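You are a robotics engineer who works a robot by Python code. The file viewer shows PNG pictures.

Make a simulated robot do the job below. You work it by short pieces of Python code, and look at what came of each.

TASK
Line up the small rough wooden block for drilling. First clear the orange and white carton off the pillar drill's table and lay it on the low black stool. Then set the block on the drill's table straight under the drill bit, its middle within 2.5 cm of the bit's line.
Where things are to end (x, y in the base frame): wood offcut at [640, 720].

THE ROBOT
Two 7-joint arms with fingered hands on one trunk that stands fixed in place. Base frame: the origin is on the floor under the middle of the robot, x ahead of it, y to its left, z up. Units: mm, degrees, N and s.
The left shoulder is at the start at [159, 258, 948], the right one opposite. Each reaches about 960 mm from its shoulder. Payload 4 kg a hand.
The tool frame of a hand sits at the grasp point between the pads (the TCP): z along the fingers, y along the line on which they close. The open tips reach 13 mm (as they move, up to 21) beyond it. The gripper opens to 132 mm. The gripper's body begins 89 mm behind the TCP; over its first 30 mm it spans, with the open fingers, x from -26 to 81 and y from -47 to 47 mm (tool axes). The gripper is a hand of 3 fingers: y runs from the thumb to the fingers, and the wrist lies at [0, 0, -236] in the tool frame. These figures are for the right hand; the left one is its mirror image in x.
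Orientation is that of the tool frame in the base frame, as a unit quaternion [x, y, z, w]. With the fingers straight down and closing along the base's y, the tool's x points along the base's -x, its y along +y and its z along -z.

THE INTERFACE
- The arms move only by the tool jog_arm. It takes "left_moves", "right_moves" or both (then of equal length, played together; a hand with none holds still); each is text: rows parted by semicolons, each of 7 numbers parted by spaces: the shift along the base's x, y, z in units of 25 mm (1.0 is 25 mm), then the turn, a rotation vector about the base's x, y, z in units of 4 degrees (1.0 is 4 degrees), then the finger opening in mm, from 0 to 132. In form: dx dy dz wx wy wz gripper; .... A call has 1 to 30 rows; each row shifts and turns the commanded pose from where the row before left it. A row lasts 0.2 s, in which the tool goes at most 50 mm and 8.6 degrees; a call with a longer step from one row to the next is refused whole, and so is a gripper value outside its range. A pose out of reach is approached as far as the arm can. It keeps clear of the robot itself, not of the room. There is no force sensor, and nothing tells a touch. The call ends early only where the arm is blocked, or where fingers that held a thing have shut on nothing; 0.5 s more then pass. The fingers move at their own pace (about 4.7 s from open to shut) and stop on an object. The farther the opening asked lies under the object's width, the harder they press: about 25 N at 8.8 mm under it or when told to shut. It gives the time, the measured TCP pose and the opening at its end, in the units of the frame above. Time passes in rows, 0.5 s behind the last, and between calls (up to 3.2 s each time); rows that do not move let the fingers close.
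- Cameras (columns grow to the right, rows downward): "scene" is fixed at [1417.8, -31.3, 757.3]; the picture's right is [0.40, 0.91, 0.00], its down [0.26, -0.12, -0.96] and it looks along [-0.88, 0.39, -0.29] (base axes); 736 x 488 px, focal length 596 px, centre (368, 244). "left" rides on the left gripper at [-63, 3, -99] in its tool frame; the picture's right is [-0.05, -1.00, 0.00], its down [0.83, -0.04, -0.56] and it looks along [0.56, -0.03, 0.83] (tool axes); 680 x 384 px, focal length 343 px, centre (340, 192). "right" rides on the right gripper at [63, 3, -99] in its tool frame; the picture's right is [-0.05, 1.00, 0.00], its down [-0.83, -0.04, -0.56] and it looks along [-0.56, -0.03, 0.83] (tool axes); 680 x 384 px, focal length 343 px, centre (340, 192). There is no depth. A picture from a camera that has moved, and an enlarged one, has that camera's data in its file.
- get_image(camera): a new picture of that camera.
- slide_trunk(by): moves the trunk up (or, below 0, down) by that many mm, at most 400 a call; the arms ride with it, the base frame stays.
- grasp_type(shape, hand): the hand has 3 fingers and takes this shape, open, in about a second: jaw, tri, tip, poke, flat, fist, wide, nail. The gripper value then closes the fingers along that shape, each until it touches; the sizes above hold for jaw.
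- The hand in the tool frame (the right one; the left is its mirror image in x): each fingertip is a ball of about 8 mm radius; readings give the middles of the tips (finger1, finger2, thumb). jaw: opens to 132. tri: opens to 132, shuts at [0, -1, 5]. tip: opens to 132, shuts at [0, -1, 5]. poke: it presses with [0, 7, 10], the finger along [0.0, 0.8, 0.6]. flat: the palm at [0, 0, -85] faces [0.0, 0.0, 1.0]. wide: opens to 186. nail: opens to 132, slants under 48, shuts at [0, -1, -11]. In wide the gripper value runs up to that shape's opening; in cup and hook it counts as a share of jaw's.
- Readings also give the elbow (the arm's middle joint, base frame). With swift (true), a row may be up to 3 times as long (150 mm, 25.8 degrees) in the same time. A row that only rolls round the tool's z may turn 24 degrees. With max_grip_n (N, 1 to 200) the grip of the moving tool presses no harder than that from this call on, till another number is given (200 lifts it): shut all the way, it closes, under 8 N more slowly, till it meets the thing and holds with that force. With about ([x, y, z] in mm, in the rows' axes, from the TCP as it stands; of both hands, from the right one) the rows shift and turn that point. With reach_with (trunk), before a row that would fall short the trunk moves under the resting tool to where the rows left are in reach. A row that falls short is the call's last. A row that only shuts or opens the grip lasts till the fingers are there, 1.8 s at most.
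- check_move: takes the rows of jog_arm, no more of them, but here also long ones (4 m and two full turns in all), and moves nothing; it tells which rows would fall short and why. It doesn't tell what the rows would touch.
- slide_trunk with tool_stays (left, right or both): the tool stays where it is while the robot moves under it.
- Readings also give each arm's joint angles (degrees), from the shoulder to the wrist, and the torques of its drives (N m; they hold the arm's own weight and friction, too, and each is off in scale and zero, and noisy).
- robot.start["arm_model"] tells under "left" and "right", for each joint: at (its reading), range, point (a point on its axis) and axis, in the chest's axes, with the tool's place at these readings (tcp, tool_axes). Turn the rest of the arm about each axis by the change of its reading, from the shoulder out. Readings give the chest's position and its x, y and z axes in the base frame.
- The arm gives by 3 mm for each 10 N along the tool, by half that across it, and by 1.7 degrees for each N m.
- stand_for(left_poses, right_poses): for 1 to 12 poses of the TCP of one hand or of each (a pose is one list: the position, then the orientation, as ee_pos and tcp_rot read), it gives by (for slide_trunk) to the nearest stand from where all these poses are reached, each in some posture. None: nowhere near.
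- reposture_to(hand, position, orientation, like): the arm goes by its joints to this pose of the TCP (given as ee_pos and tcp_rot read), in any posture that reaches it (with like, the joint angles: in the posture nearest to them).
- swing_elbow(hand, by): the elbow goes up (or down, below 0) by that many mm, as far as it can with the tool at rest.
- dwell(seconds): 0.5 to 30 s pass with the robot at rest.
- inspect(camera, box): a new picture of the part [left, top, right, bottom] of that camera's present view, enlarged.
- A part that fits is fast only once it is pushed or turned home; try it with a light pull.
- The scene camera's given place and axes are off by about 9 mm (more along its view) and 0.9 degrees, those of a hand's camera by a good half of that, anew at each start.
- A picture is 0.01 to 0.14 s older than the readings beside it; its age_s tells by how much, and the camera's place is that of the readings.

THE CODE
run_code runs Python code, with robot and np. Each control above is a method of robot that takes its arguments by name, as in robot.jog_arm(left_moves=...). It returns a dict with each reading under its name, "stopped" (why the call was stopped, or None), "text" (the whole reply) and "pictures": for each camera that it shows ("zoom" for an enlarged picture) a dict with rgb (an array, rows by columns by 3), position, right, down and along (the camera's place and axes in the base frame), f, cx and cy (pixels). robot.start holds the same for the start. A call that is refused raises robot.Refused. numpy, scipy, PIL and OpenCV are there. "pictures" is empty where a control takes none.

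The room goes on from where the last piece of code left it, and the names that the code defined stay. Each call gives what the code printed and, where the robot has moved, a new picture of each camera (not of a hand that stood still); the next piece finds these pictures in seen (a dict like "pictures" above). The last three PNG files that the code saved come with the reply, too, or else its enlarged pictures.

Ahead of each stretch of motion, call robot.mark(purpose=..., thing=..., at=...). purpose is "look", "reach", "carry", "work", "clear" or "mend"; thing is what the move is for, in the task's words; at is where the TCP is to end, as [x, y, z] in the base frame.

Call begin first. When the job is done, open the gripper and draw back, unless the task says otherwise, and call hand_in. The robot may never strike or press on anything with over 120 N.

Request:
begin()

```text
The code runs in /workdir/runs/start0.
time_s: 0.0
left_ee_pos: [364.2, 431.0, 728.4]
left_tcp_rot: [-0.001, 1.0, -0.001, -0.001]
left_width: 131.8
left_shape: jaw
left_fingertips: [[-12.8, 74.3, 4.2], [11.3, 73.7, 4.4], [-0.4, -75.4, 4.1]]
left_joint angles: [62.5, 137.5, -53.0, 137.9, -67.2, 59.1, -82.8]
left_joint torques: [0.94, 10.65, 6.32, -2.65, 0.76, -0.09, -0.05]
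left_elbow: [39.2, 506.7, 1148.1]
right_ee_pos: [557.3, 91.9, 768.6]
right_tcp_rot: [0.0, 1.0, -0.001, -0.002]
right_width: 131.9
right_shape: jaw
right_fingertips: [[11.9, 73.8, 5.1], [-12.2, 73.8, 5.2], [0.3, -75.4, 4.3]]
right_joint angles: [116.1, 7.9, -79.9, 84.9, -92.3, 99.7, 166.6]
right_joint torques: [22.49, 0.59, 9.44, -0.63, 0.77, 0.13, -0.2]
right_elbow: [502.8, -273.8, 945.5]
trunk travel left (down, up): [-28.0, 433.0]
chest position: [129.8, 2.1, 964.1]
chest axes: [[0.8864, -0.0009, -0.4628], [0.0, 1.0, -0.0019], [0.4628, 0.0017, 0.8864]]
at 0 s; pictures: scene, right, left
```

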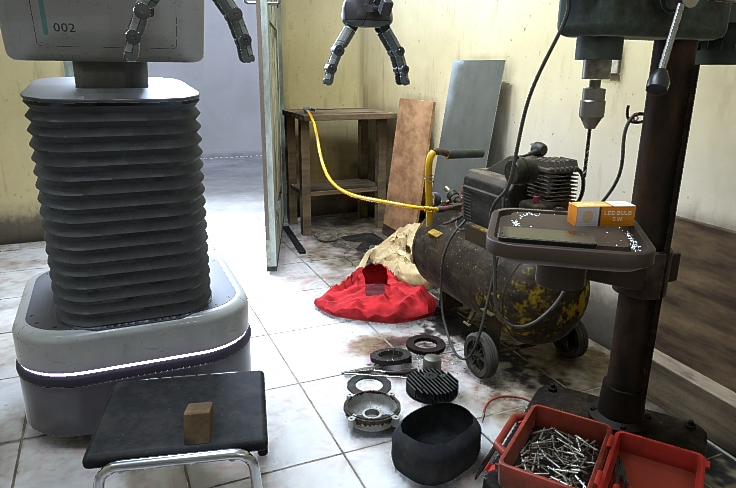

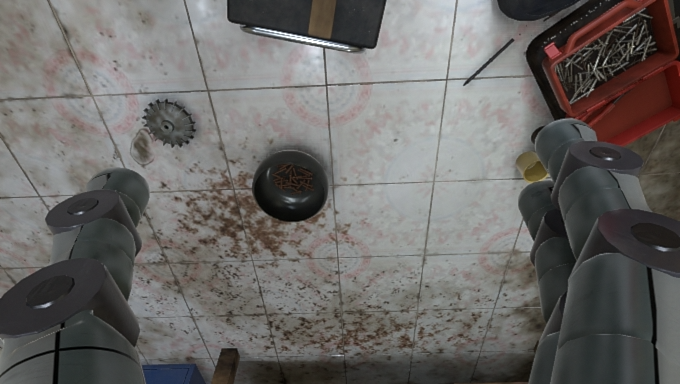

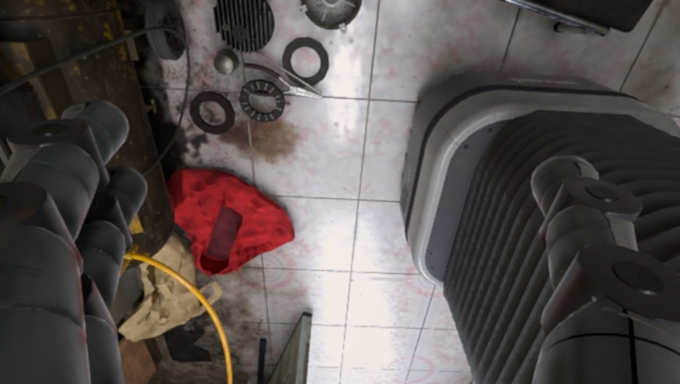

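```python
import json
s=robot.start
print(s.keys())
for k,p in s['pictures'].items():
    print(k,{a:b for a,b in p.items() if a!='rgb'})
print(s['arm_model'])
z1=robot.inspect(camera='scene',box=[470,130,690,290])
z2=robot.inspect(camera='scene',box=[70,350,290,488])
z3=robot.inspect(camera='scene',box=[470,0,736,200])
```

```text
dict_keys(['stopped', 'text', 'time_s', 'left_ee_pos', 'left_tcp_rot', 'left_width', 'left_shape', 'left_fingertips', 'left_joint angles', 'left_joint torques', 'left_elbow', 'right_ee_pos', 'right_tcp_rot', 'right_width', 'right_shape', 'right_fingertips', 'right_joint angles', 'right_joint torques', 'right_elbow', 'trunk travel left (down, up)', 'chest position', 'chest axes', 'pictures', 'arm_model'])
scene {'position': array([1417.8,  -31.3,  757.3]), 'right': array([0.4046, 0.9145, 0.    ]), 'down': array([ 0.2643, -0.1169, -0.9573]), 'along': array([-0.8755,  0.3873, -0.2891]), 'f': 596.2, 'cx': 368.0, 'cy': 244.0, 'age_s': 0.067}
right {'position': array([494.8,  94.7, 866.5]), 'right': array([ 0.0509,  0.9987, -0.0012]), 'down': array([ 0.8307, -0.0417,  0.5551]), 'along': array([ 0.5544, -0.0292, -0.8318]), 'f': 342.9, 'cx': 340.0, 'cy': 192.0, 'age_s': 0.036}
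left {'position': array([427.4, 435.6, 828.2]), 'right': array([ 0.0533, -0.9986,  0.0014]), 'down': array([-0.83  , -0.0436,  0.5561]), 'along': array([-0.5552, -0.0309, -0.8312]), 'f': 342.9, 'cx': 340.0, 'cy': 192.0, 'age_s': 0.023}
{'left': {'at': [62.45, 137.51, -52.99, 137.93, -67.19, 59.06, -82.8], 'range': [[-66.0, 170.0], [-23.0, 147.0], [-147.0, 147.0], [2.0, 144.0], [-164.0, 164.0], [-115.0, 115.0], [-172.0, 172.0]], 'point': [[34.3, 182.8, -0.6], [34.2, 256.4, -0.5], [-32.7, 325.1, 34.0], [-164.9, 504.0, 123.6], [-42.8, 519.4, 130.7], [201.5, 427.9, 112.3], [227.1, 428.0, 63.7]], 'axis': [[0.0009, -1.0, -0.0017], [0.4575, -0.0011, 0.8892], [0.6563, -0.6744, -0.3385], [-0.0041, 0.4454, -0.8953], [-0.9927, 0.106, 0.0572], [0.1094, 0.9922, 0.0601], [-0.4672, -0.0021, 0.8842]], 'slides': [False, False, False, False, False, False, False], 'tcp': [311.9, 428.4, -96.6], 'tool_axes': [[-0.8842, -0.0006, -0.4672], [-0.0015, 1.0, 0.0015], [0.4672, 0.0021, -0.8842]]}, 'right': {'at': [116.09, 7.91, -79.9, 84.89, -92.31, 99.71, 166.65], 'range': [[-66.0, 170.0], [-23.0, 147.0], [-147.0, 147.0], [2.0, 144.0], [-164.0, 164.0], [-115.0, 115.0], [-172.0, 172.0]], 'point': [[34.6, -186.4, -1.2], [34.7, -260.0, -1.3], [125.1, -274.0, 43.5], [337.3, -276.0, 155.1], [379.5, -168.8, 199.0], [354.2, 89.0, 234.6], [379.8, 89.1, 186.0]], 'axis': [[0.0009, -1.0, -0.0017], [0.4448, 0.0019, -0.8956], [0.8872, -0.1376, 0.4404], [-0.4594, -0.1756, 0.8707], [0.1213, 0.9587, 0.2573], [-0.8607, 0.2307, -0.4538], [0.4669, 0.0024, -0.8843]], 'slides': [False, False, False, False, False, False, False], 'tcp': [464.5, 89.5, 25.6], 'tool_axes': [[-0.8843, -0.0002, -0.4669], [-0.0013, 1.0, 0.002], [0.4669, 0.0024, -0.8843]]}}
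at 0 s; pictures: 002_zoom.png, 003_zoom.png, 004_zoom.png
```

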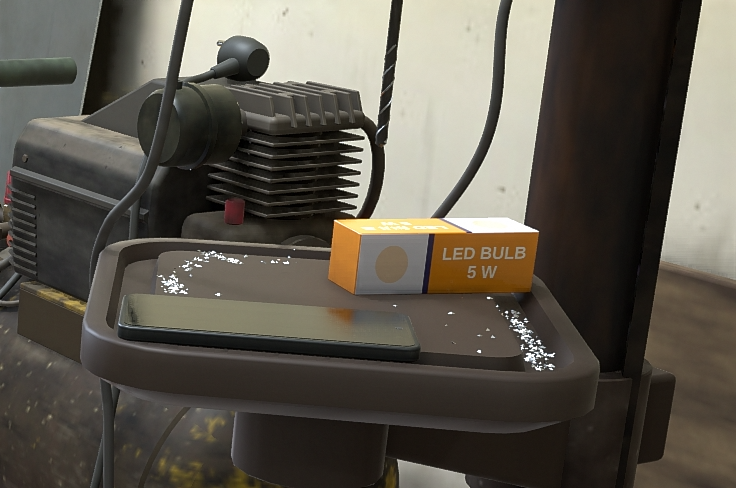

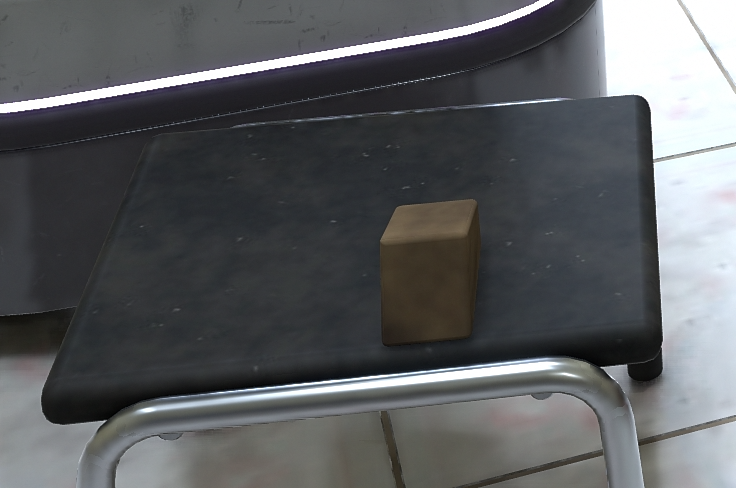

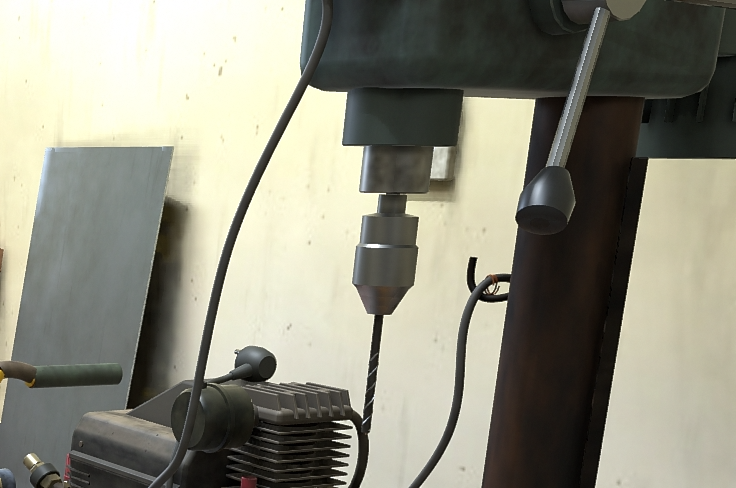

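```python
from scipy.spatial.transform import Rotation as R
from PIL import Image, ImageDraw
def ray(p,u,v):
    d=np.array(p['along'])+np.array(p['right'])*(u-p['cx'])/p['f']+np.array(p['down'])*(v-p['cy'])/p['f']
    return np.array(p['position'],float),d/np.linalg.norm(d)
def onz(p,u,v,z):
    o,d=ray(p,u,v); return o+d*(z-o[2])/d[2]
def proj(p,X):
    q=np.array(X,float)-p['position']; a=q@p['along']
    return np.array([p['cx']+p['f']*(q@p['right'])/a,p['cy']+p['f']*(q@p['down'])/a])
def tri(*obs):
    A=np.zeros((3,3));b=np.zeros(3)
    for p,u,v in obs:
        o,d=ray(p,u,v);M=np.eye(3)-np.outer(d,d);A+=M;b+=M@o
    X=np.linalg.solve(A,b)
    return X,[np.linalg.norm(np.cross(X-ray(*ob)[0],ray(*ob)[1])).round(1) for ob in obs]
def nearxy(p,u,v,xy):
    o,d=ray(p,u,v); t=((np.array(xy)-o[:2])@d[:2])/(d[:2]@d[:2]); return o+t*d
np.set_printoptions(precision=1,suppress=True)
S=s['pictures']['scene'];R0=s['pictures']['right'];L0=s['pictures']['left']
Z1=z1['pictures']['zoom'];Z2=z2['pictures']['zoom'];Z3=z3['pictures']['zoom']
print({a:b for a,b in Z1.items() if a!='rgb'})
print('bit tip',nearxy(Z1,381,146,[640,720]))
for n,uv in dict(chuckbot=(379,314),chucktop=(391,215),spindle=(395,192),collar=(402,145),head=(405,90)).items(): print(n,nearxy(Z3,*uv,[640,720]))
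for z in (450,470,490,500,510,520):
    print(z,[onz(Z1,u,v,z) for u,v in [(329,278),(355,294),(531,291)]])
zr=robot.inspect(camera='right',box=[210,0,410,113])
zl=robot.inspect(camera='left',box=[480,0,680,113])
```

```text
{'position': array([1417.8,  -31.3,  757.3]), 'right': array([0.4, 0.9, 0. ]), 'down': array([ 0.3, -0.1, -1. ]), 'along': array([-0.9,  0.4, -0.3]), 'f': 1818.6, 'cx': -278.6, 'cy': 347.7, 'age_s': 0.067}
bit tip [639.9 719.8 569.6]
chuckbot [640.1 720.1 653.2]
chucktop [640.8 720.8 719.2]
spindle [641.4 721.5 734.2]
collar [642.3 722.4 764.3]
head [641.1 721.1 799. ]
450 [array([504.2, 817.7, 450. ]), array([543.2, 804.4, 450. ]), array([583.8, 914.7, 450. ])]
470 [array([563.6, 762.4, 470. ]), array([600.1, 750. , 470. ]), array([638.1, 853.1, 470. ])]
490 [array([623.1, 707.2, 490. ]), array([657.1, 695.7, 490. ]), array([692.3, 791.5, 490. ])]
500 [array([652.8, 679.5, 500. ]), array([685.5, 668.5, 500. ]), array([719.5, 760.7, 500. ])]
510 [array([682.5, 651.9, 510. ]), array([714. , 641.3, 510. ]), array([746.6, 730. , 510. ])]
520 [array([712.3, 624.3, 520. ]), array([742.4, 614.1, 520. ]), array([773.8, 699.2, 520. ])]
at 0 s; pictures: 005_zoom.png, 006_zoom.png
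```

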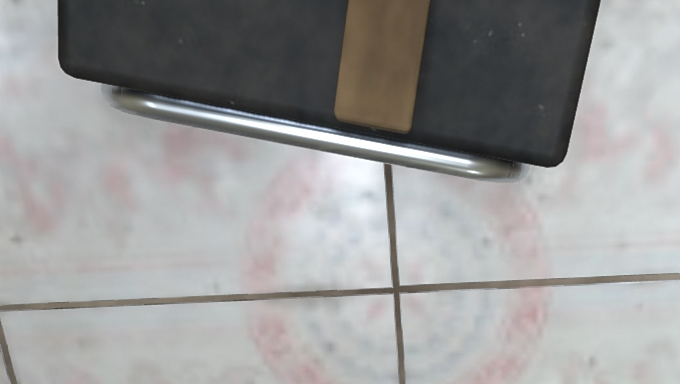

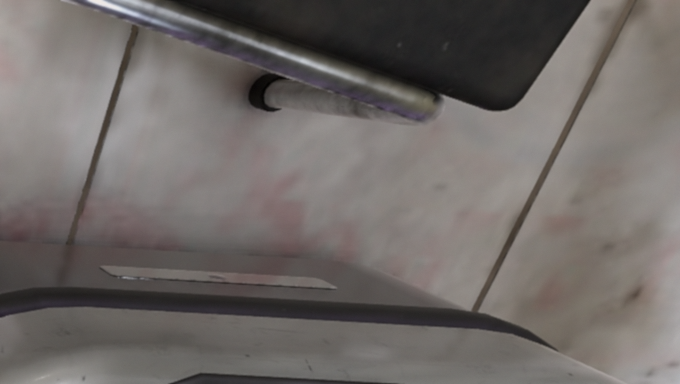

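```python
ZR=zr['pictures']['zoom'];ZL=zl['pictures']['zoom']
print('blk top front -y',tri((Z2,381,243),(ZR,334,121)))
print('blk top front +y',tri((Z2,469,236),(ZR,411,133)))
print('stool front -y',tri((Z2,45,405),(ZR,62,72)))
print('stool front +y',tri((Z2,660,345),(ZR,562,165)))
for z in (220,230,240,250):
    print(z,'stool',[onz(Z2,u,v,z) for u,v in [(45,398),(660,335),(645,96),(150,134)]])
    print('   blk base',[onz(Z2,u,v,z) for u,v in [(383,346),(471,338)]])
for z in (270,280,290,300):
    print(z,'blk top',[onz(Z2,u,v,z) for u,v in [(381,243),(469,236),(478,198),(396,205)]])
a=robot.inspect(camera='scene',box=[545,180,668,262]);Z4=a['pictures']['zoom']
a=robot.inspect(camera='scene',box=[140,385,263,467]);Z5=a['pictures']['zoom']
a=robot.inspect(camera='scene',box=[440,170,736,488]);Z6=a['pictures']['zoom']
```

```text
blk top front -y (array([591.1,  34.6, 253.4]), [np.float64(2.1), np.float64(2.1)])
blk top front +y (array([598.6,  71.8, 251.9]), [np.float64(1.8), np.float64(1.8)])
stool front -y (array([ 569.6, -109.5,  196.8]), [np.float64(2.3), np.float64(2.3)])
stool front +y (array([628.8, 149.9, 192.1]), [np.float64(2.6), np.float64(2.6)])
220 stool [array([ 598.5, -108.5,  220. ]), array([660.7, 140.3, 220. ]), array([446.6, 188. , 220. ]), array([381. , -60.8, 220. ])]
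   blk base [array([619.2,  26.9, 220. ]), array([629. ,  63.2, 220. ])]
230 stool [array([ 613.7, -107.1,  230. ]), array([674.8, 137.1, 230. ]), array([464.7, 183.9, 230. ]), array([400.3, -60.3, 230. ])]
   blk base [array([634.1,  25.8, 230. ]), array([643.7,  61.5, 230. ])]
240 stool [array([ 629. , -105.7,  240. ]), array([688.9, 133.9, 240. ]), array([482.7, 179.8, 240. ]), array([419.6, -59.7, 240. ])]
   blk base [array([648.9,  24.7, 240. ]), array([658.4,  59.7, 240. ])]
250 stool [array([ 644.2, -104.2,  250. ]), array([703. , 130.7, 250. ]), array([500.8, 175.7, 250. ]), array([438.9, -59.2, 250. ])]
   blk base [array([663.8,  23.6, 250. ]), array([673.,  58., 250.])]
270 blk top [array([617.8,  30.5, 270. ]), array([627.7,  66.4, 270. ]), array([598.2,  75.4, 270. ]), array([589.3,  40.7, 270. ])]
280 blk top [array([634.2,  29.2, 280. ]), array([643.9,  64.3, 280. ]), array([615.1,  73.2, 280. ]), array([606.3,  39.2, 280. ])]
290 blk top [array([650.6,  28. , 290. ]), array([660.2,  62.3, 290. ]), array([631.9,  71. , 290. ]), array([623.3,  37.8, 290. ])]
300 blk top [array([667.1,  26.7, 300. ]), array([676.4,  60.3, 300. ]), array([648.7,  68.8, 300. ]), array([640.3,  36.3, 300. ])]
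at 0 s; pictures: 007_zoom.png, 008_zoom.png, 009_zoom.png
```

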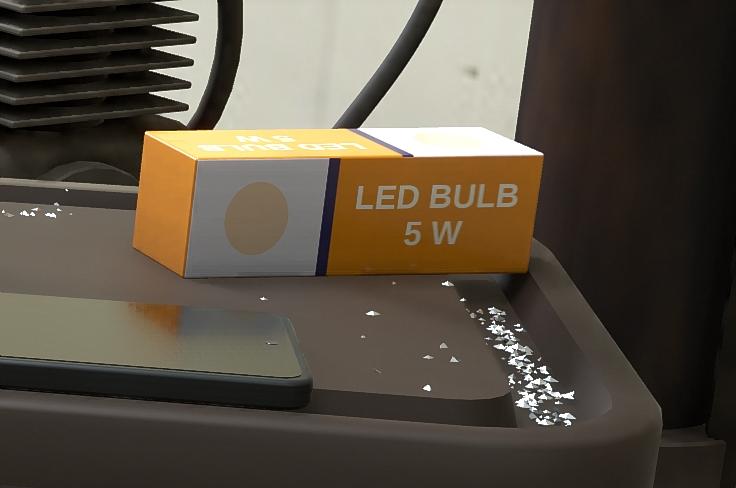

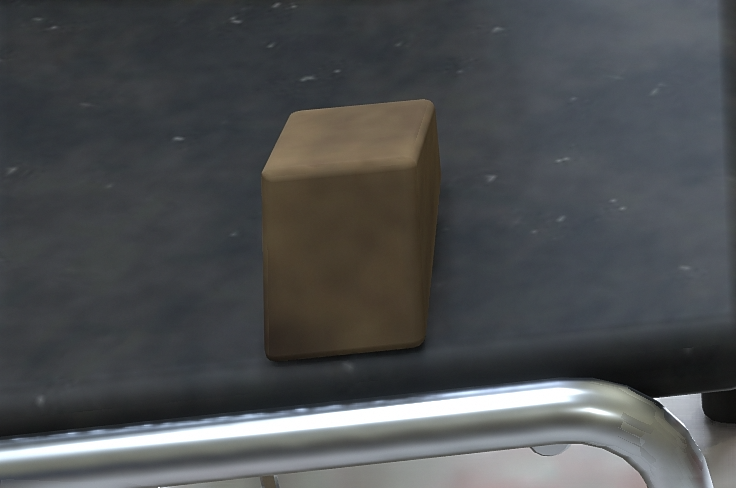

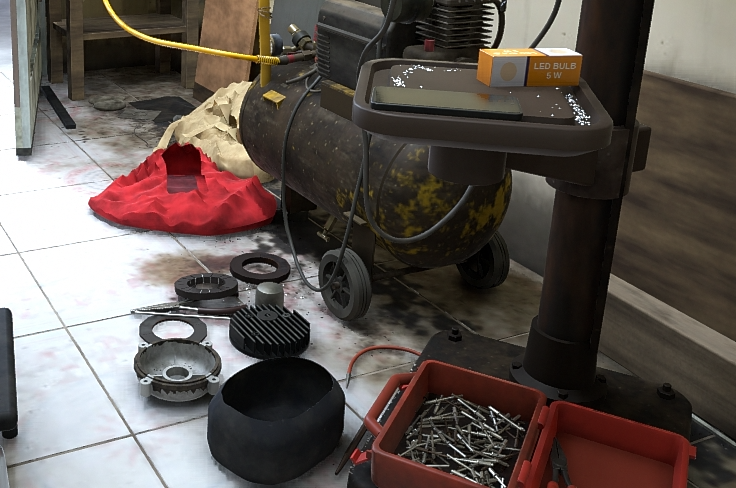

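```python
print('blk bottom front -y',tri((Z5,267,361),(ZR,334,121)))
print('blk bottom front +y',tri((Z5,424,347),(ZR,411,133)))
for z in (480,490,500):
    print(z,'table',[onz(Z1,u,v,z) for u,v in [(100,238),(75,328),(610,385),(530,262)]])
    print('   phone',[onz(Z1,u,v,z+9) for u,v in [(122,294),(117,325),(420,348),(411,314)]])
for uv in [(570,0),(545,62),(525,115),(512,175),(492,210)]:
    o,d=ray(S,*uv)
    print(uv,[o+d*(x-o[0])/d[0] for x in (700,600,500,400)])
a=robot.inspect(camera='scene',box=[420,150,620,383]);Z7=a['pictures']['zoom']
a=robot.inspect(camera='left',box=[0,0,340,192]);Z8=a['pictures']['zoom']
a=robot.inspect(camera='scene',box=[280,0,450,113]);Z9=a['pictures']['zoom']
```

```text
blk bottom front -y (array([598.6,  30.3, 205.7]), [np.float64(1.9), np.float64(1.9)])
blk bottom front +y (array([606.6,  69. , 204.2]), [np.float64(2.9), np.float64(2.9)])
480 table [array([450.3, 669.6, 480. ]), array([622.2, 532.2, 480. ]), array([813.9, 715.8, 480. ]), array([613.1, 877.3, 480. ])]
   phone [array([600.9, 577.9, 489. ]), array([652.3, 537.6, 489. ]), array([749.9, 653.8, 489. ]), array([699. , 696.6, 489. ])]
490 table [array([485.2, 644.3, 490. ]), array([650.9, 511.9, 490. ]), array([835.7, 688.8, 490. ]), array([642.1, 844.5, 490. ])]
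   phone [array([631.3, 555.1, 499. ]), array([680.8, 516.4, 499. ]), array([774.8, 628.2, 499. ]), array([725.8, 669.5, 499. ])]
500 table [array([520.1, 619. , 500. ]), array([679.6, 491.5, 500. ]), array([857.4, 661.9, 500. ]), array([671.1, 811.7, 500. ])]
   phone [array([661.8, 532.4, 509. ]), array([709.3, 495.2, 509. ]), array([799.7, 602.7, 509. ]), array([752.6, 642.4, 509. ])]
(570, 0) [array([700. , 600.4, 844.4]), array([600. , 688.4, 856.5]), array([500. , 776.4, 868.6]), array([400. , 864.4, 880.8])]
(545, 62) [array([700. , 564.9, 760. ]), array([600. , 648. , 760.4]), array([500. , 731.1, 760.7]), array([400. , 814.1, 761.1])]
(525, 115) [array([700. , 536.4, 686.1]), array([600. , 615.5, 676.2]), array([500. , 694.6, 666.2]), array([400. , 773.7, 656.3])]
(512, 175) [array([700. , 520.8, 599. ]), array([600. , 597.7, 576.9]), array([500. , 674.6, 554.9]), array([400. , 751.5, 532.8])]
(492, 210) [array([700. , 488.7, 548.6]), array([600. , 561.1, 519.5]), array([500. , 633.5, 490.4]), array([400. , 706. , 461.3])]
at 0 s; pictures: 010_zoom.png, 011_zoom.png, 012_zoom.png
```

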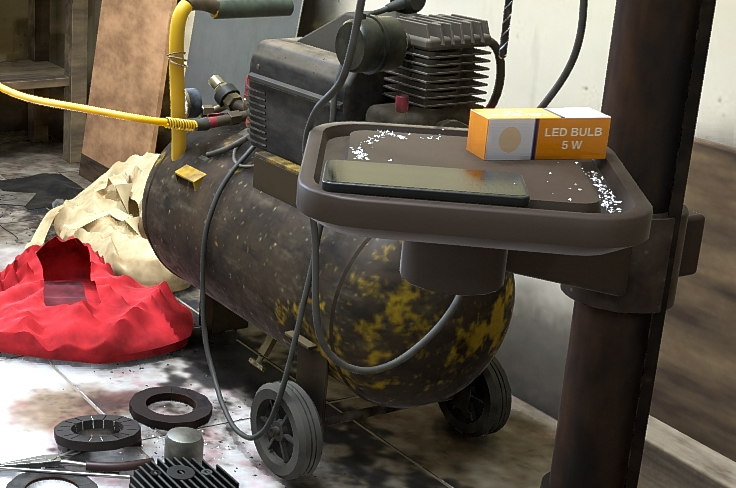

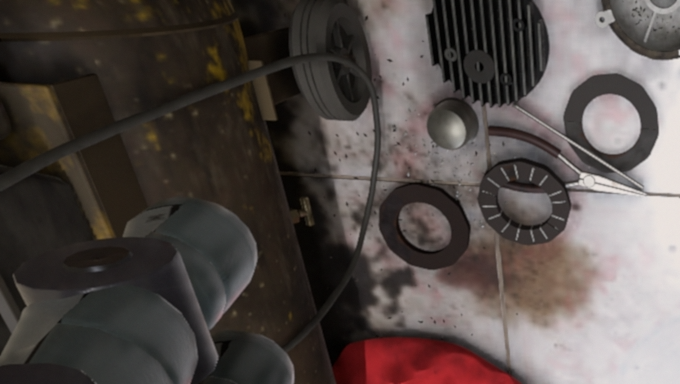

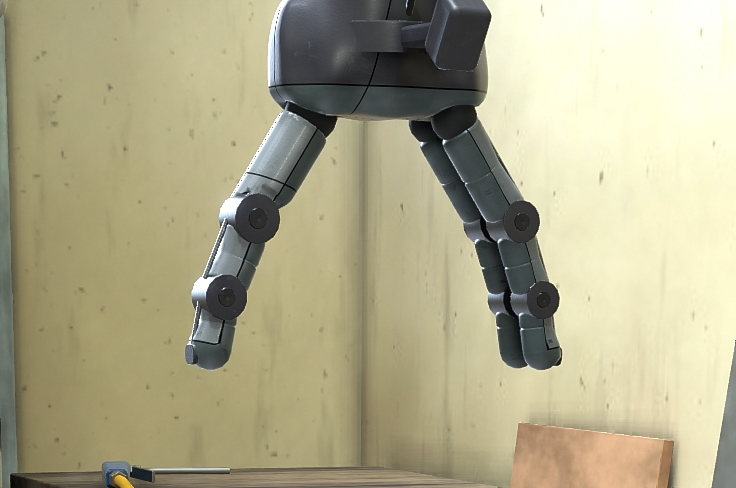

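```python
from scipy.spatial.transform import Slerp
def ori(yaw,pitch):
    y,p=np.radians([yaw,pitch])
    z=np.array([np.cos(y)*np.cos(p),np.sin(y)*np.cos(p),-np.sin(p)])
    yy=np.array([-np.sin(y),np.cos(y),0]); x=np.cross(yy,z)
    return R.from_matrix(np.c_[x,yy,z])
def tips(st,h='left'):
    return np.array(st[h+'_ee_pos'])+R.from_quat(st[h+'_tcp_rot']).apply(st[h+'_fingertips'])
print([proj(Z9,t) for t in tips(s)])
print([proj(S,t) for t in tips(s,'right')])
print('column',onz(Z6,555,380,50),onz(Z6,555,380,70))
def rows_from(poses,p0,r0):
    out=[];p=np.array(p0,float);r=r0
    for q,rr,g in poses:
        d=(np.array(q)-p)/25; w=np.degrees((rr*r.inv()).as_rotvec())/4
        out.append(' '.join('%.4f'%v for v in [*d,*w])+' %.1f'%g); p=np.array(q,float);r=rr
    return out
def line(p0,r0,p1,r1,g,n,ease=True):
    sl=Slerp([0,1],R.concatenate([r0,r1]));o=[]
    for i in range(1,n+1):
        t=i/n
        if ease: t=0.5*t+0.5*(t*t*(3-2*t))
        o.append((np.array(p0)+(np.array(p1)-np.array(p0))*t,sl(t),g))
    return o
def pose(st,h='left'): return np.array(st[h+'_ee_pos'],float),R.from_quat(st[h+'_tcp_rot'])
p0,r0=pose(s)
A=np.array([545,470,640.]);rA=ori(70,40)
path=line(p0,r0,A,rA,80,14)
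print(robot.check_move(left_moves=';'.join(rows_from(path,p0,r0)))['text'])
more=[([625,680,525],rA,80),([640,715,513],rA,80),([560,490,560],rA,80),([480,200,400],ori(20,40),80),([440,-10,226],ori(-12,40),80),([400,20,300],ori(-12,45),80),([540,55,226],ori(-12,45),80),([540,55,300],ori(-12,45),80),([560,490,560],ori(70,45),80),([633,700,513],ori(70,45),80)]
c=robot.check_move(left_moves=';'.join(rows_from(path+more,p0,r0)));print(c)
a=robot.inspect(camera='scene',box=[110,0,270,106]);Z10=a['pictures']['zoom']
print([proj(Z10,t) for t in tips(s,'right')])
```

```text
[array([539.7, 355.7]), array([513.6, 354.6]), array([208.9, 358.1])]
[array([245.1,  59.5]), array([249. ,  59.5]), array([132.2,  58.2])]
column [634.4 886.4  50. ] [656.6 860.5  70. ]
every row is in reach
left fingertips at the last pose, as now bent (base frame): [[479.0, 506.0, 649.0], [474.0, 491.0, 631.0], [616.0, 447.0, 640.0]]
{'stopped': None, 'text': 'left hand would fall short: row 19, 20, 21, 22, 23 (row 19: joint 3, 5 at its end (1 is at the shoulder); short by 184.0 mm and 22.0 degrees; another posture of the arm reaches the last pose; with reach_with the robot looks for a place from which the rows are in reach)\nleft fingertips at the last pose, as now bent (base frame): [[567.0, 736.0, 521.0], [562.0, 720.0, 504.0], [704.0, 677.0, 513.0]]', 'left hand would fall short': 'row 19, 20, 21, 22, 23 (row 19: joint 3, 5 at its end (1 is at the shoulder); short by 184.0 mm and 22.0 degrees; another posture of the arm reaches the last pose; with reach_with the robot looks for a place from which the rows are in reach)', 'left fingertips at the last pose, as now bent (base frame)': [[567.0, 736.0, 521.0], [562.0, 720.0, 504.0], [704.0, 677.0, 513.0]], 'pictures': {}}
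[array([621.4, 273.6]), array([639.5, 273.7]), array([102. , 267.8])]
at 0 s; pictures: scene, 015_zoom.png
```

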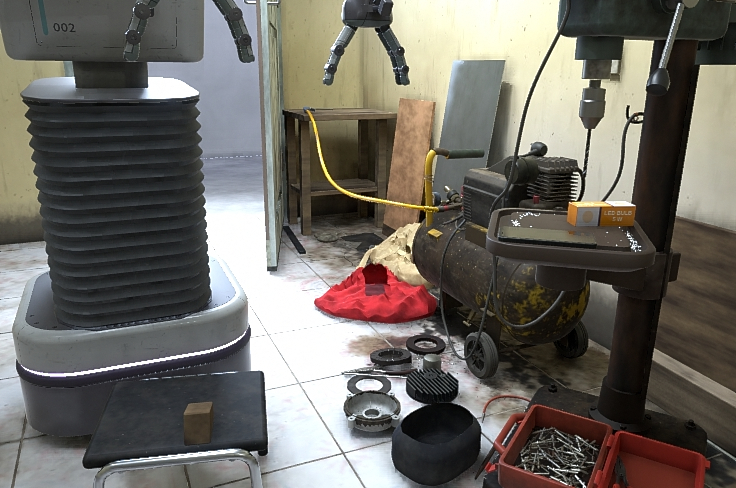

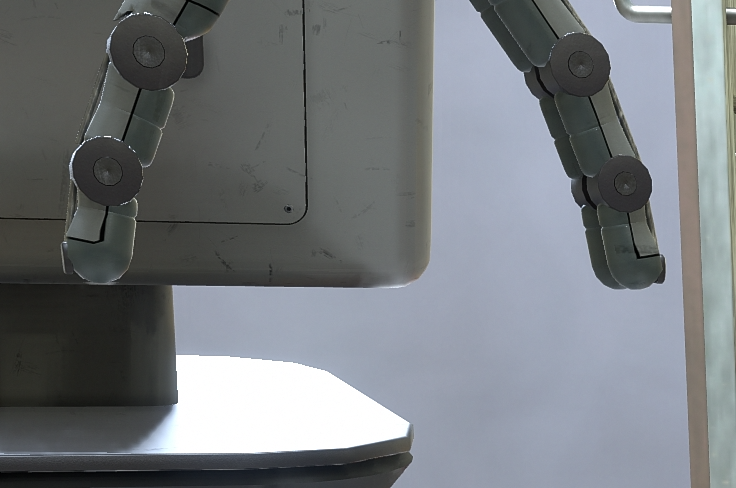

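```python
from scipy.optimize import least_squares
M=s['arm_model']['left'];q0=np.array(M['at']);rng=np.array(M['range'])
PT=np.array(M['point']);AX=np.array(M['axis']);AX/=np.linalg.norm(AX,axis=1)[:,None]
def chest(st): return np.array(st['chest position']),np.array(st['chest axes']).T
def fk(q,st=s):
    Rm=np.eye(3);t=np.zeros(3);pts=[]
    for i in range(7):
        pts.append(Rm@PT[i]+t)
        Ri=R.from_rotvec(AX[i]*np.radians(q[i]-q0[i])).as_matrix()
        t=t+Rm@(PT[i]-Ri@PT[i]);Rm=Rm@Ri
    cp,cR=chest(st)
    return cp+cR@(Rm@np.array(M['tcp'])+t),cR@Rm@np.array(M['tool_axes']).T,cp+np.array(pts)@cR.T
print(fk(q0))
def ik(p,r,qi,w=0.02,st=s):
    def f(q):
        P,Rm,_=fk(q,st)
        return np.r_[P-p,np.degrees((R.from_matrix(Rm)*r.inv()).as_rotvec())*4,(q-qi)*w]
    o=least_squares(f,np.clip(qi,rng[:,0]+1.1,rng[:,1]-1.1),bounds=(rng[:,0]+1,rng[:,1]-1),max_nfev=60)
    return o.x,np.linalg.norm(o.fun[:6])
def sim(wps,p,r,q,verbose=True):
    for (pp,rr,g) in wps:
        n=max(1,int(max(np.linalg.norm(np.array(pp)-p)/40,np.degrees((rr*r.inv()).magnitude())/8)))
        for a,b,_ in line(p,r,pp,rr,0,n,False):
            q,e=ik(a,b,q)
        p,r=np.array(pp,float),rr
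        if verbose: print(p,q,round(e,1),'elbow',fk(q)[2][3],'wrist',fk(q)[2][5])
    return q
sim([(A,rA,80)]+more,p0,r0,q0)
```

```text
(array([361.6, 430.1, 733.3]), array([[-1., -0.,  0.],
       [-0.,  1.,  0.],
       [-0.,  0., -1.]]), array([[ 159.9,  184.9,  947.3],
       [ 159.9,  258.5,  947.3],
       [ 116.5,  327.3, 1008.8],
       [  40.8,  506.5, 1149. ],
       [ 152.4,  521.8, 1098.8],
       [ 360.4,  430. ,  969.6],
       [ 360.6,  430. ,  914.6]]))
[545. 470. 640.] [  43.8   69.7  -28.3  127.1 -160.   110.7   13.4] 0.0 elbow [224.1 571.9 829.2] wrist [483.2 299.8 791.8]
[625. 680. 525.] [  41.5   69.1  -28.7   88.  -162.2   72.6    2.9] 0.0 elbow [220.1 570.3 823. ] wrist [563.2 509.8 676.8]
[640. 715. 513.] [  44.3   66.3  -28.7   79.4 -162.9   67.2   -1.5] 0.0 elbow [230.5 563.3 811.6] wrist [578.2 544.8 664.8]
[560. 490. 560.] [  50.8   69.1  -45.2  116.8 -163.   100.3   20. ] 0.0 elbow [237.  567.8 826. ] wrist [498.2 319.8 711.8]
[480. 200. 400.] [ 102.1   14.3 -143.3  112.2 -163.    92.4   63.3] 0.0 elbow [475.6 323.9 835.9] wrist [309.9 138.  551.8]
[440. -10. 226.] [  79.1  -14.3 -146.    69.  -163.    69.1   42.8] 43.9 elbow [399.3 157.7 726.2] wrist [285.4 -14.  409.6]
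[400.  20. 300.] [  89.6  -10.3 -146.    93.5 -163.    79.3   48.6] 25.0 elbow [440.9 180.3 770.5] wrist [247.3  28.  483.9]
[540.  55. 226.] [  87.1   -5.4 -146.    68.4 -163.    53.8   40. ] 33.4 elbow [437.7 209.2 755.7] wrist [394.8  56.4 412.9]
[540.  55. 300.] [  98.5   -3.  -146.    86.6 -163.    61.3   44.1] 22.6 elbow [471.7 223.2 813.7] wrist [386.8  65.8 480.9]
[560. 490. 560.] [ 138.9   60.3 -146.   112.5 -133.4   80.2   45.3] 0.0 elbow [340.1 544.8 990.7] wrist [502.9 332.9 727. ]
[633. 700. 513.] [ 129.6   64.8 -144.9   77.  -130.6   51.7   22.3] 0.0 elbow [322.9 558.  956.7] wrist [575.9 542.9 680. ]
at 0 s; pictures: none, as the robot has not moved
```

```python
rs=np.random.RandomState(0)
def scan(p,r,n=40):
    out=[]
    for i in range(n):
        qi=rs.uniform(rng[:,0]+10,rng[:,1]-10)
        q,e=ik(np.array(p,float),r,qi,w=0.003)
        if e<0.5: out.append(q)
    out.sort(key=lambda q:(q[5]>0,q[2]))
    for q in out: print('  ',q,'elbow',fk(q)[2][3],'margin',np.min(np.minimum(q-rng[:,0],rng[:,1]-q)).round())
for p,r in [([633,700,513],ori(70,45)),([545,55,226],ori(-12,45))]:
    print(p);scan(p,r)
```

```text
[633, 700, 513]
   [  74.7   75.4  -86.4   90.1   25.5  -63.8 -152.4] elbow [246.8 579.2 870.2] margin 20.0
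   [  62.3   74.2  -71.2   89.8   23.5  -65.3 -155.6] elbow [237.9 577.1 853.9] margin 16.0
   [  48.6   71.1  -53.3   89.2   20.2  -67.3 -160.3] elbow [226.2 571.6 829.4] margin 12.0
   [  47.4   70.7  -51.6   89.1   19.9  -67.5 -160.9] elbow [225.  570.8 826.6] margin 11.0
   [  39.5   66.8  -39.8   88.5   16.7  -69.1 -165.3] elbow [216.  562.7 803.7] margin 7.0
   [  35.4   63.2  -32.2   88.    14.   -70.2 -169. ] elbow [210.  554.2 784.9] margin 3.0
   [ 29.5  42.5  -6.7  85.   -1.8 -72.8 171. ] elbow [201.3 485.3 696. ] margin 1.0
   [ 29.5  42.5  -6.7  85.   -1.8 -72.8 171. ] elbow [201.3 485.3 696. ] margin 1.0
   [ 29.5  42.5  -6.7  85.   -1.8 -72.8 171. ] elbow [201.3 485.3 696. ] margin 1.0
   [ -43.2  119.7   10.    92.2   37.7  -49.1 -128.2] elbow [333.5 550.7 976.1] margin 23.0
   [ 34.5  22.7  11.4  81.9 -18.2 -70.  152.1] elbow [230.1 395.4 643. ] margin 20.0
   [ 35.5  20.5  13.5  81.5 -20.2 -69.4 150. ] elbow [235.5 384.5 639.6] margin 22.0
   [ -45.9  116.3   15.8   92.    36.4  -51.4 -131.7] elbow [320.2 559.1 964.3] margin 20.0
   [ 38.7  14.2  19.9  80.5 -25.9 -67.  143.8] elbow [253.9 352.4 633.2] margin 28.0
   [ 47.3   2.3  34.5  78.6 -37.6 -60.5 131.5] elbow [300.5 290.1 638.2] margin 25.0
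   [ 50.7  -1.1  39.8  78.1 -41.4 -57.9 127.6] elbow [317.6 272.  645.2] margin 22.0
   [ 51.1  -1.4  40.2  78.  -41.7 -57.7 127.3] elbow [319.2 270.5 646. ] margin 22.0
   [ 56.4  -5.7  48.   77.3 -47.  -53.7 122.1] elbow [343.9 248.3 660.3] margin 17.0
   [ 81.3 -14.5  82.4  75.2 -67.1 -35.3 104.5] elbow [435.  203.8 753.2] margin 9.0
   [ 99.9 -12.  107.9  74.5 -82.6 -20.3  95.7] elbow [480.  217.3 837.1] margin 11.0
   [132.7  16.9 146.   89.7  23.1 -14.6 -61.7] elbow [ 475.1  374.3 1007.1] margin 1.0
   [  70.4   74.1  -64.7   79.4 -147.6   63.7    5.3] elbow [252.  577.4 868.8] margin 16.0
   [  47.6   69.6  -34.    80.5 -154.3   67.1   -1.8] elbow [231.2 570.7 830.1] margin 10.0
   [  41.3   66.7  -24.3   81.1 -157.3   68.4   -5.1] elbow [223.4 565.3 812.5] margin 7.0
   [ -42.6  127.    14.5   75.9 -121.1   43.3   30.9] elbow [368.1 525.1 991.3] margin 20.0
   [ -44.1  122.8   20.5   76.3 -124.3   46.3   28.1] elbow [352.7 537.8 981.2] margin 22.0
   [ 36.3  17.3  34.   88.6 163.   68.9 -52.9] elbow [236.  376.5 636.5] margin 1.0
   [ 36.3  17.3  34.   88.6 163.   68.9 -52.9] elbow [236.  376.5 636.5] margin 1.0
   [ 36.3  17.3  34.   88.6 163.   68.9 -52.9] elbow [236.  376.5 636.5] margin 1.0
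   [ 42.8   6.4  44.5  90.  155.   64.2 -64.6] elbow [271.2 318.6 630.6] margin 9.0
   [ 56.5  -7.2  62.9  91.7 145.2  54.  -82.3] elbow [338.6 243.9 657.2] margin 16.0
   [ 64.7 -11.8  73.   92.2 141.8  48.  -91.1] elbow [372.9 218.5 684. ] margin 11.0
   [ 65.5 -12.2  74.   92.3 141.5  47.4 -92. ] elbow [376.4 216.4 687.1] margin 11.0
[545, 55, 226]
   [  61.7   19.2 -119.2   65.3  -29.5  -49.2 -142.1] elbow [333.7 344.2 666.7] margin 28.0
   [  46.9   21.1  -94.2   63.5  -41.1  -42.7 -155.7] elbow [268.2 351.6 637.6] margin 16.0
   [  39.6   19.9  -81.6   62.7  -46.8  -38.8 -162.2] elbow [234.9 345.  626.1] margin 10.0
   [  36.4   19.   -76.1   62.4  -49.4  -36.9 -165.1] elbow [220.3 339.9 621.7] margin 7.0
   [ 16.    1.  -31.8  60.4 -71.5 -18.3 171. ] elbow [119.9 248.  608.8] margin 1.0
   [ 16.    1.  -31.8  60.4 -71.5 -18.3 171. ] elbow [119.9 248.  608.8] margin 1.0
   [ 16.    1.  -31.8  60.4 -71.5 -18.3 171. ] elbow [119.9 248.  608.8] margin 1.0
   [ 16.    1.  -31.8  60.4 -71.5 -18.3 171. ] elbow [119.9 248.  608.8] margin 1.0
   [ 16.    1.  -31.8  60.4 -71.5 -18.3 171. ] elbow [119.9 247.9 608.8] margin 1.0
   [ 16.    1.  -31.8  60.4 -71.5 -18.2 171. ] elbow [119.9 247.9 608.8] margin 1.0
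   [ 14.4  -2.3 -26.4  60.2 -74.5 -15.5 167.9] elbow [112.  230.9 610.8] margin 4.0
   [ 11.5 -11.8 -12.   59.9 -82.5  -7.9 159.9] elbow [ 99.5 182.7 620.3] margin 11.0
   [ 11.1 -14.2  -8.4  59.9 -84.6  -5.9 158. ] elbow [ 98.4 170.8 623.5] margin 9.0
   [ 10.7 -22.    2.3  59.9 -86.4  -0.5 147.6] elbow [100.5 132.4 636. ] margin 1.0
   [ 10.7 -22.    2.5  59.9 -87.3  -0.4 148.4] elbow [100.5 132.5 636. ] margin 1.0
   [ 10.7 -22.    2.5  59.9 -87.6  -0.3 148.7] elbow [100.5 132.5 636. ] margin 1.0
   [  66.    18.3 -107.8   74.3  163.    51.4   17.7] elbow [360.2 336.4 682.5] margin 1.0
   [ 34.8  19.7 -59.1  76.6 150.4  37.2 -18.2] elbow [219.5 347.7 623.6] margin 14.0
   [ 34.4  19.5 -58.3  76.6 150.3  37.  -18.9] elbow [217.1 346.8 622.9] margin 14.0
   [ 31.3  18.1 -53.2  76.7 149.8  35.  -23.3] elbow [201.9 340.1 618.9] margin 14.0
   [ 27.5  15.9 -46.7  76.8 149.6  32.3 -29.5] elbow [182.8 329.4 614.5] margin 14.0
   [ 24.8  13.9 -41.8  76.7 149.8  30.2 -34.6] elbow [168.9 319.6 611.9] margin 14.0
   [ 19.6   8.8 -31.5  76.4 151.7  25.4 -46.9] elbow [141.8 294.4 608.7] margin 12.0
   [  10.6  -12.8    0.2   67.6 -163.     7.9 -126.7] elbow [ 95.2 183.5 621. ] margin 1.0
   [  10.5  -15.5    2.6   64.8 -147.4    5.7 -145.9] elbow [ 95.5 169.3 624.5] margin 8.0
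   [  10.5  -15.7    2.8   64.5 -145.5    5.5 -148.1] elbow [ 95.6 167.8 624.9] margin 7.0
   [  10.5  -16.5    3.2   63.6 -139.6    4.8 -154.9] elbow [ 96.  163.4 626.1] margin 6.0
at 0 s; pictures: none, as the robot has not moved
```

```python
def handcam(p,r):
    Rm=r.as_matrix()
    RL=r0.as_matrix()
    return dict(position=np.array(p)+Rm@RL.T@(L0['position']-p0),right=Rm@RL.T@L0['right'],down=Rm@RL.T@L0['down'],along=Rm@RL.T@L0['along'],f=342.9,cx=340,cy=192)
like=np.array([70,85,-80,120,25,-90,-145.])
for P,yw,pt in [([540,500,650],58,25),([550,510,640],60,25),([550,510,620],60,20),([555,520,630],65,25)]:
    r=ori(yw,pt);q,e=ik(np.array(P,float),r,like,w=0.01);c=handcam(P,r)
    print(P,q,round(e,2),[proj(c,X) for X in ([640,720,570],[640,700,490],[675,797,526],[500,675,555])])
A=np.array([550,510,625.]);rA=ori(60,22)
qA,e=ik(A,rA,like,w=0.01);print(qA)
for t in np.linspace(0,1,11):
    P,Rm,pts=fk(q0+(qA-q0)*t);print(P,Rm[:,2].round(2),pts[3],pts[5])
more=[([605,620,560],ori(70,40),80),([640,715,513],ori(70,40),80),([560,490,560],ori(70,40),80),([480,200,400],ori(20,40),80),([440,-10,226],ori(-12,40),80),([400,20,300],ori(-12,45),80),([540,55,226],ori(-12,45),80),([540,55,300],ori(-12,45),80),([560,490,560],ori(70,45),80),([633,700,513],ori(70,45),80)]
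sim(more,A,rA,qA)
```

```text
[540, 500, 650] [  65.7   83.1  -86.1  134.4   -4.5 -101.6 -142.2] 0.0 [array([307.9,   7.2]), array([319.1,  89.4]), array([304.6,   2.3]), array([173.7, 103.5])]
[550, 510, 640] [  66.4   81.3  -85.9  131.    -2.9 -101.4 -141.8] 0.0 [array([311.9,   4.6]), array([322.4,  90.9]), array([310.4,   0. ]), array([166.3, 102.6])]
[550, 510, 620] [  64.9   77.4  -89.   126.    -9.3 -103.9 -139.2] 0.0 [array([311.5,   7.6]), array([321.8,  97.6]), array([310. ,  10.9]), array([158.2,  98.3])]
[555, 520, 630] [  67.5   78.2  -85.6  127.2    0.7 -104.2 -140.2] 0.0 [array([334.7,   0.7]), array([340. ,  91.5]), array([335.,  -3.]), array([175.7,  93.5])]
[  65.3   78.7  -88.   127.7   -7.  -102.8 -139.9]
[361.6 430.1 733.3] [ 0.  0. -1.] [  40.8  506.5 1149. ] [360.4 430.  969.6]
[428.6 384.2 726.3] [ 0.2 -0.2 -0.9] [  54.5  529.8 1125.1] [371.2 432.5 950.3]
[492.5 353.5 735.8] [ 0.5 -0.3 -0.8] [  69.6  550.1 1099.6] [382.4 432.9 929.1]
[549.7 343.2 751.8] [ 0.7 -0.4 -0.7] [  86.1  567.  1072.6] [393.5 430.9 905.9]
[596.7 353.7 764.2] [ 0.8 -0.3 -0.5] [ 103.7  580.6 1044.5] [404.4 425.9 880.9]
[630.3 380.5 765.2] [ 0.9 -0.2 -0.4] [ 122.2  590.5 1015.7] [414.7 417.6 854.4]
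[647.5 416.1 751.3] [ 0.9  0.  -0.3] [141.4 596.8 986.4] [423.9 405.7 826.7]
[646.9 452.6 724. ] [ 0.9  0.3 -0.3] [161.1 599.4 957. ] [431.5 390.  798.2]
[628.4 483.  688.5] [ 0.8  0.5 -0.3] [181.1 598.3 927.9] [437.1 370.4 769.5]
[594.5 502.8 652.9] [ 0.7  0.7 -0.4] [201.  593.6 899.2] [440.2 347.1 741. ]
[550. 510. 625.] [ 0.5  0.8 -0.4] [220.8 585.4 871.4] [440.4 320.3 713.4]
[605. 620. 560.] [  70.    78.8  -81.4  108.4   18.7  -80.2 -145.8] 0.0 elbow [228.9 585.6 879.7] wrist [543.  449.9 711.8]
[640. 715. 513.] [  69.9   73.2  -82.1   86.4   19.3  -64.4 -150.7] 0.0 elbow [249.8 574.6 856.2] wrist [578.  544.9 664.8]
[560. 490. 560.] [  67.6   72.4  -83.4  122.8   15.4  -99.1 -136.6] 0.0 elbow [248.4 572.8 848.8] wrist [498.  319.9 711.8]
[480. 200. 400.] [  57.9   44.7 -109.6  110.7  -25.5  -88.9 -142.6] 0.0 elbow [284.3 476.4 716.4] wrist [309.9 138.1 551.8]
[440. -10. 226.] [  52.8   11.6 -122.6   63.5  -35.3  -63.7 -138.6] 0.0 elbow [290.5 300.8 635.1] wrist [262.9  27.7 377.8]
[400.  20. 300.] [  56.4   24.  -122.    90.4  -31.4  -72.6 -149.5] 0.0 elbow [301.7 372.3 658.8] wrist [236.5  54.8 467. ]
[540.  55. 226.] [  61.8   19.3 -119.8   65.9  -29.4  -49.9 -141.7] 0.0 elbow [333.7 344.9 666.9] wrist [376.5  89.8 393. ]
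[540.  55. 300.] [  67.2   27.  -118.9   85.3  -24.2  -57.6 -150.8] 0.0 elbow [350.6 388.3 696.1] wrist [376.5  89.8 467. ]
[560. 490. 560.] [  76.6   75.2  -90.7  124.4   22.   -94.5 -136.2] 0.0 elbow [248.8 578.7 870.5] wrist [502.8 333.  727. ]
[633. 700. 513.] [  77.7   75.5  -90.    90.2   25.9  -63.4 -151.7] 0.0 elbow [248.9 579.4 873.8] wrist [575.8 543.  680. ]
at 0 s; pictures: none, as the robot has not moved
```

```python
A=np.array([550,512,612.]);rA=ori(60,19)
qA,e=ik(A,rA,like,w=0.01);print(qA,e)
robot.mark(purpose='reach',thing='orange and white carton',at=A.tolist())
st=robot.reposture_to(hand='left',position=A.tolist(),orientation=rA.as_quat().tolist(),like=qA.tolist())
print(st['text'])
```

```text
[  64.5   76.5  -89.8  124.3  -10.6 -103.9 -138.3] 0.001429227353685616
time_s: 4.8
left_ee_pos: [550.4, 512.0, 611.4]
left_tcp_rot: [-0.407, 0.705, 0.289, 0.504]
left_width: 131.8
left_shape: jaw
left_fingertips: [[-12.8, 74.3, 4.2], [11.3, 73.7, 4.4], [-0.4, -75.4, 4.1]]
left_joint angles: [61.1, 76.9, -86.1, 125.3, -11.6, -104.4, -138.8]
left_joint torques: [8.24, 9.99, 7.34, 4.41, -0.86, -0.65, -0.09]
left_elbow: [221.0, 580.5, 860.0]
right_ee_pos: [557.5, 92.1, 768.4]
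right_tcp_rot: [0.0, 1.0, -0.001, -0.002]
right_width: 131.9
right_shape: jaw
right_fingertips: [[11.9, 73.8, 5.1], [-12.2, 73.8, 5.2], [0.3, -75.4, 4.3]]
right_joint angles: [116.2, 7.8, -79.8, 84.9, -92.2, 99.9, 166.7]
right_joint torques: [22.38, 0.6, 9.45, -0.65, 0.73, 0.12, -0.22]
right_elbow: [502.8, -273.8, 945.5]
trunk travel left (down, up): [-28.0, 433.0]
chest position: [130.6, 1.2, 963.2]
chest axes: [[0.8856, -0.0009, -0.4645], [0.0, 1.0, -0.0018], [0.4645, 0.0016, 0.8856]]
at 5 s; pictures: scene, left
```

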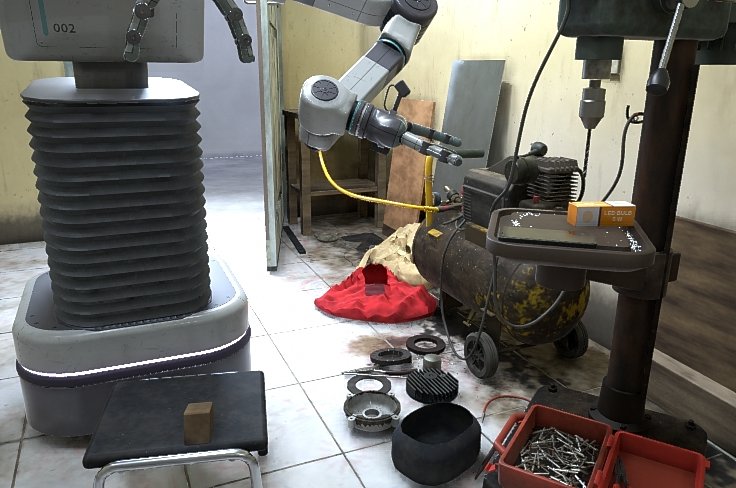

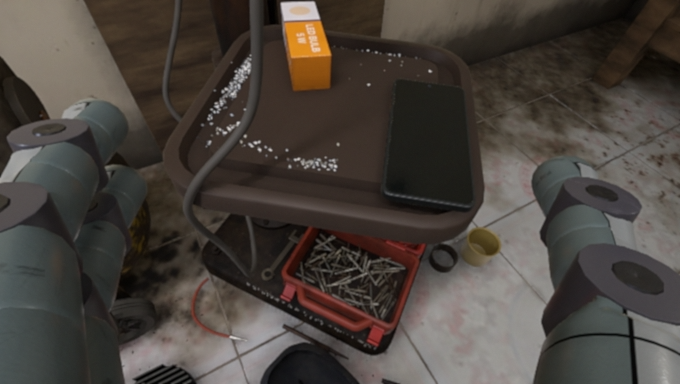

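```python
L1=seen['left'];S1=seen['scene'];stA=st
a=robot.inspect(camera='left',box=[220,0,400,102]);Y1=a['pictures']['zoom']
a=robot.inspect(camera='left',box=[100,0,540,280]);Y2=a['pictures']['zoom']
a=robot.inspect(camera='scene',box=[290,40,530,200]);Y3=a['pictures']['zoom']
print([proj(Y3,t) for t in tips(st)],[proj(L1,t) for t in tips(st)])
print(proj(L1,[640,720,570]))
```

```text
[array([513.1, 311.6]), array([498.6, 350.1]), array([514. , 369.6])] [array([115.6, 136.2]), array([137.9, 196.2]), array([547.3, 187.3])]
[309.7   4.5]
at 5 s; pictures: 019_zoom.png, 020_zoom.png, 021_zoom.png
```

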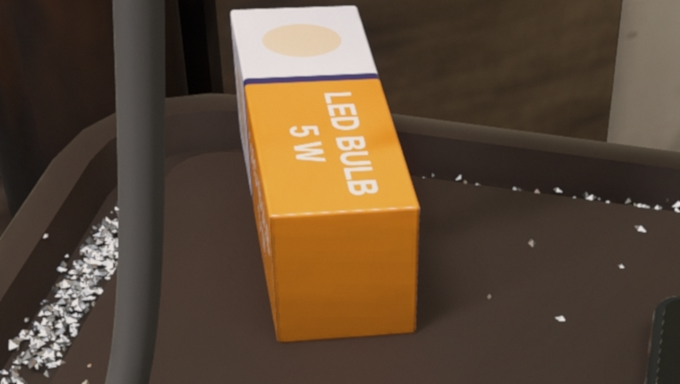

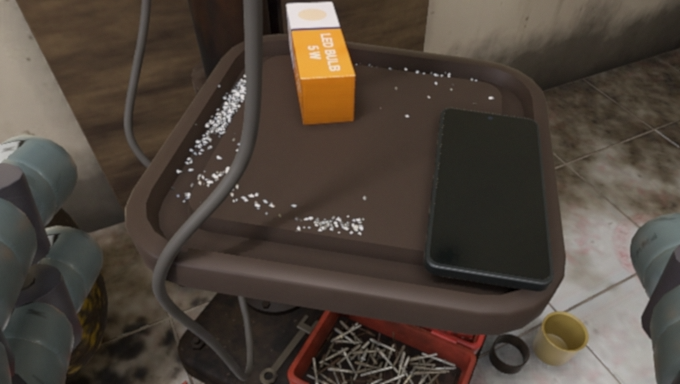

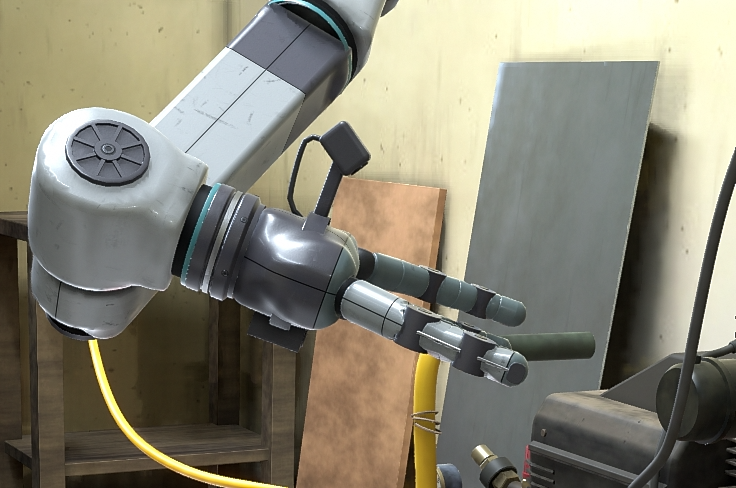

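```python
pairs=dict(nearTL=((145,131),(270,213)),nearTR=((197,159),(419,207)),nearBL=((133,247),(278,341)),nearBR=((184,278),(416,332)),farTR=((544,153),(356,6)),farTL=((482,127),(231,10)))
for k,(a,b) in pairs.items(): print(k,tri((Z4,*a),(Y1,*b)))
print('phone',tri((Z1,122,294),(Y2,426,264)),tri((Z1,117,325),(Y2,551,282)),tri((Z1,420,348),(Y2,536,119)),tri((Z1,411,314),(Y2,443,109)))
print('chips',tri((Z4,373,313),(Y1,531,243)),tri((Z4,264,298),(Y1,560,319)))
# cable
cs=np.array([(570,0),(567,15),(559,38),(545,62),(533,88),(525,115),(519,145),(512,175),(505,191),(496,201),(491,212)],float)
cs=np.concatenate([np.linspace(cs[i],cs[i+1],20) for i in range(len(cs)-1)])
for uv in [(256,0),(257,50),(255,95),(243,128),(215,160),(194,186),(187,205)]:
    best=min(((tri((S,*c),(L1,*uv)),c) for c in cs),key=lambda x:x[0][1][0])
    print(uv,best)
```

```text
nearTL (array([618.1, 714.2, 526.5]), [np.float64(4.0), np.float64(4.0)])
nearTR (array([652.4, 702.5, 526.2]), [np.float64(3.7), np.float64(3.7)])
nearBL (array([617.9, 714.4, 490.3]), [np.float64(3.6), np.float64(3.6)])
nearBR (array([652.6, 702.4, 490.4]), [np.float64(3.5), np.float64(3.5)])
farTR (array([685. , 802.2, 526.4]), [np.float64(4.4), np.float64(4.4)])
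farTL (array([650.8, 814. , 526.1]), [np.float64(4.5), np.float64(4.5)])
phone (array([623.4, 563.9, 497.8]), [np.float64(2.9), np.float64(2.9)]) (array([677. , 522.1, 498.9]), [np.float64(2.9), np.float64(2.9)]) (array([768.2, 637.7, 498.8]), [np.float64(3.5), np.float64(3.5)]) (array([716. , 681.1, 496.9]), [np.float64(2.2), np.float64(2.2)])
chips (array([702.3, 725.1, 490.3]), [np.float64(3.6), np.float64(3.6)]) (array([691.6, 692.6, 492.8]), [np.float64(0.4), np.float64(0.4)])
(256, 0) ((array([567.6, 632.8, 621.4]), [np.float64(0.5), np.float64(0.5)]), array([519., 145.]))
(257, 50) ((array([563.5, 631.1, 594.3]), [np.float64(0.6), np.float64(0.6)]), array([515.3, 160.8]))
(255, 95) ((array([557.5, 629.9, 566.2]), [np.float64(0.3), np.float64(0.3)]), array([511.6, 175.8]))
(243, 128) ((array([545.5, 629.8, 543.9]), [np.float64(0.2), np.float64(0.2)]), array([506.8, 186.8]))
(215, 160) ((array([521.9, 633.2, 520.4]), [np.float64(0.2), np.float64(0.2)]), array([499.8, 196.8]))
(194, 186) ((array([501.8, 635.9, 499. ]), [np.float64(0.1), np.float64(0.1)]), array([493.9, 205.6]))
(187, 205) ((array([492. , 635.7, 483.6]), [np.float64(1.6), np.float64(1.6)]), array([491., 212.]))
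at 5 s; pictures: none, as the robot has not moved
```

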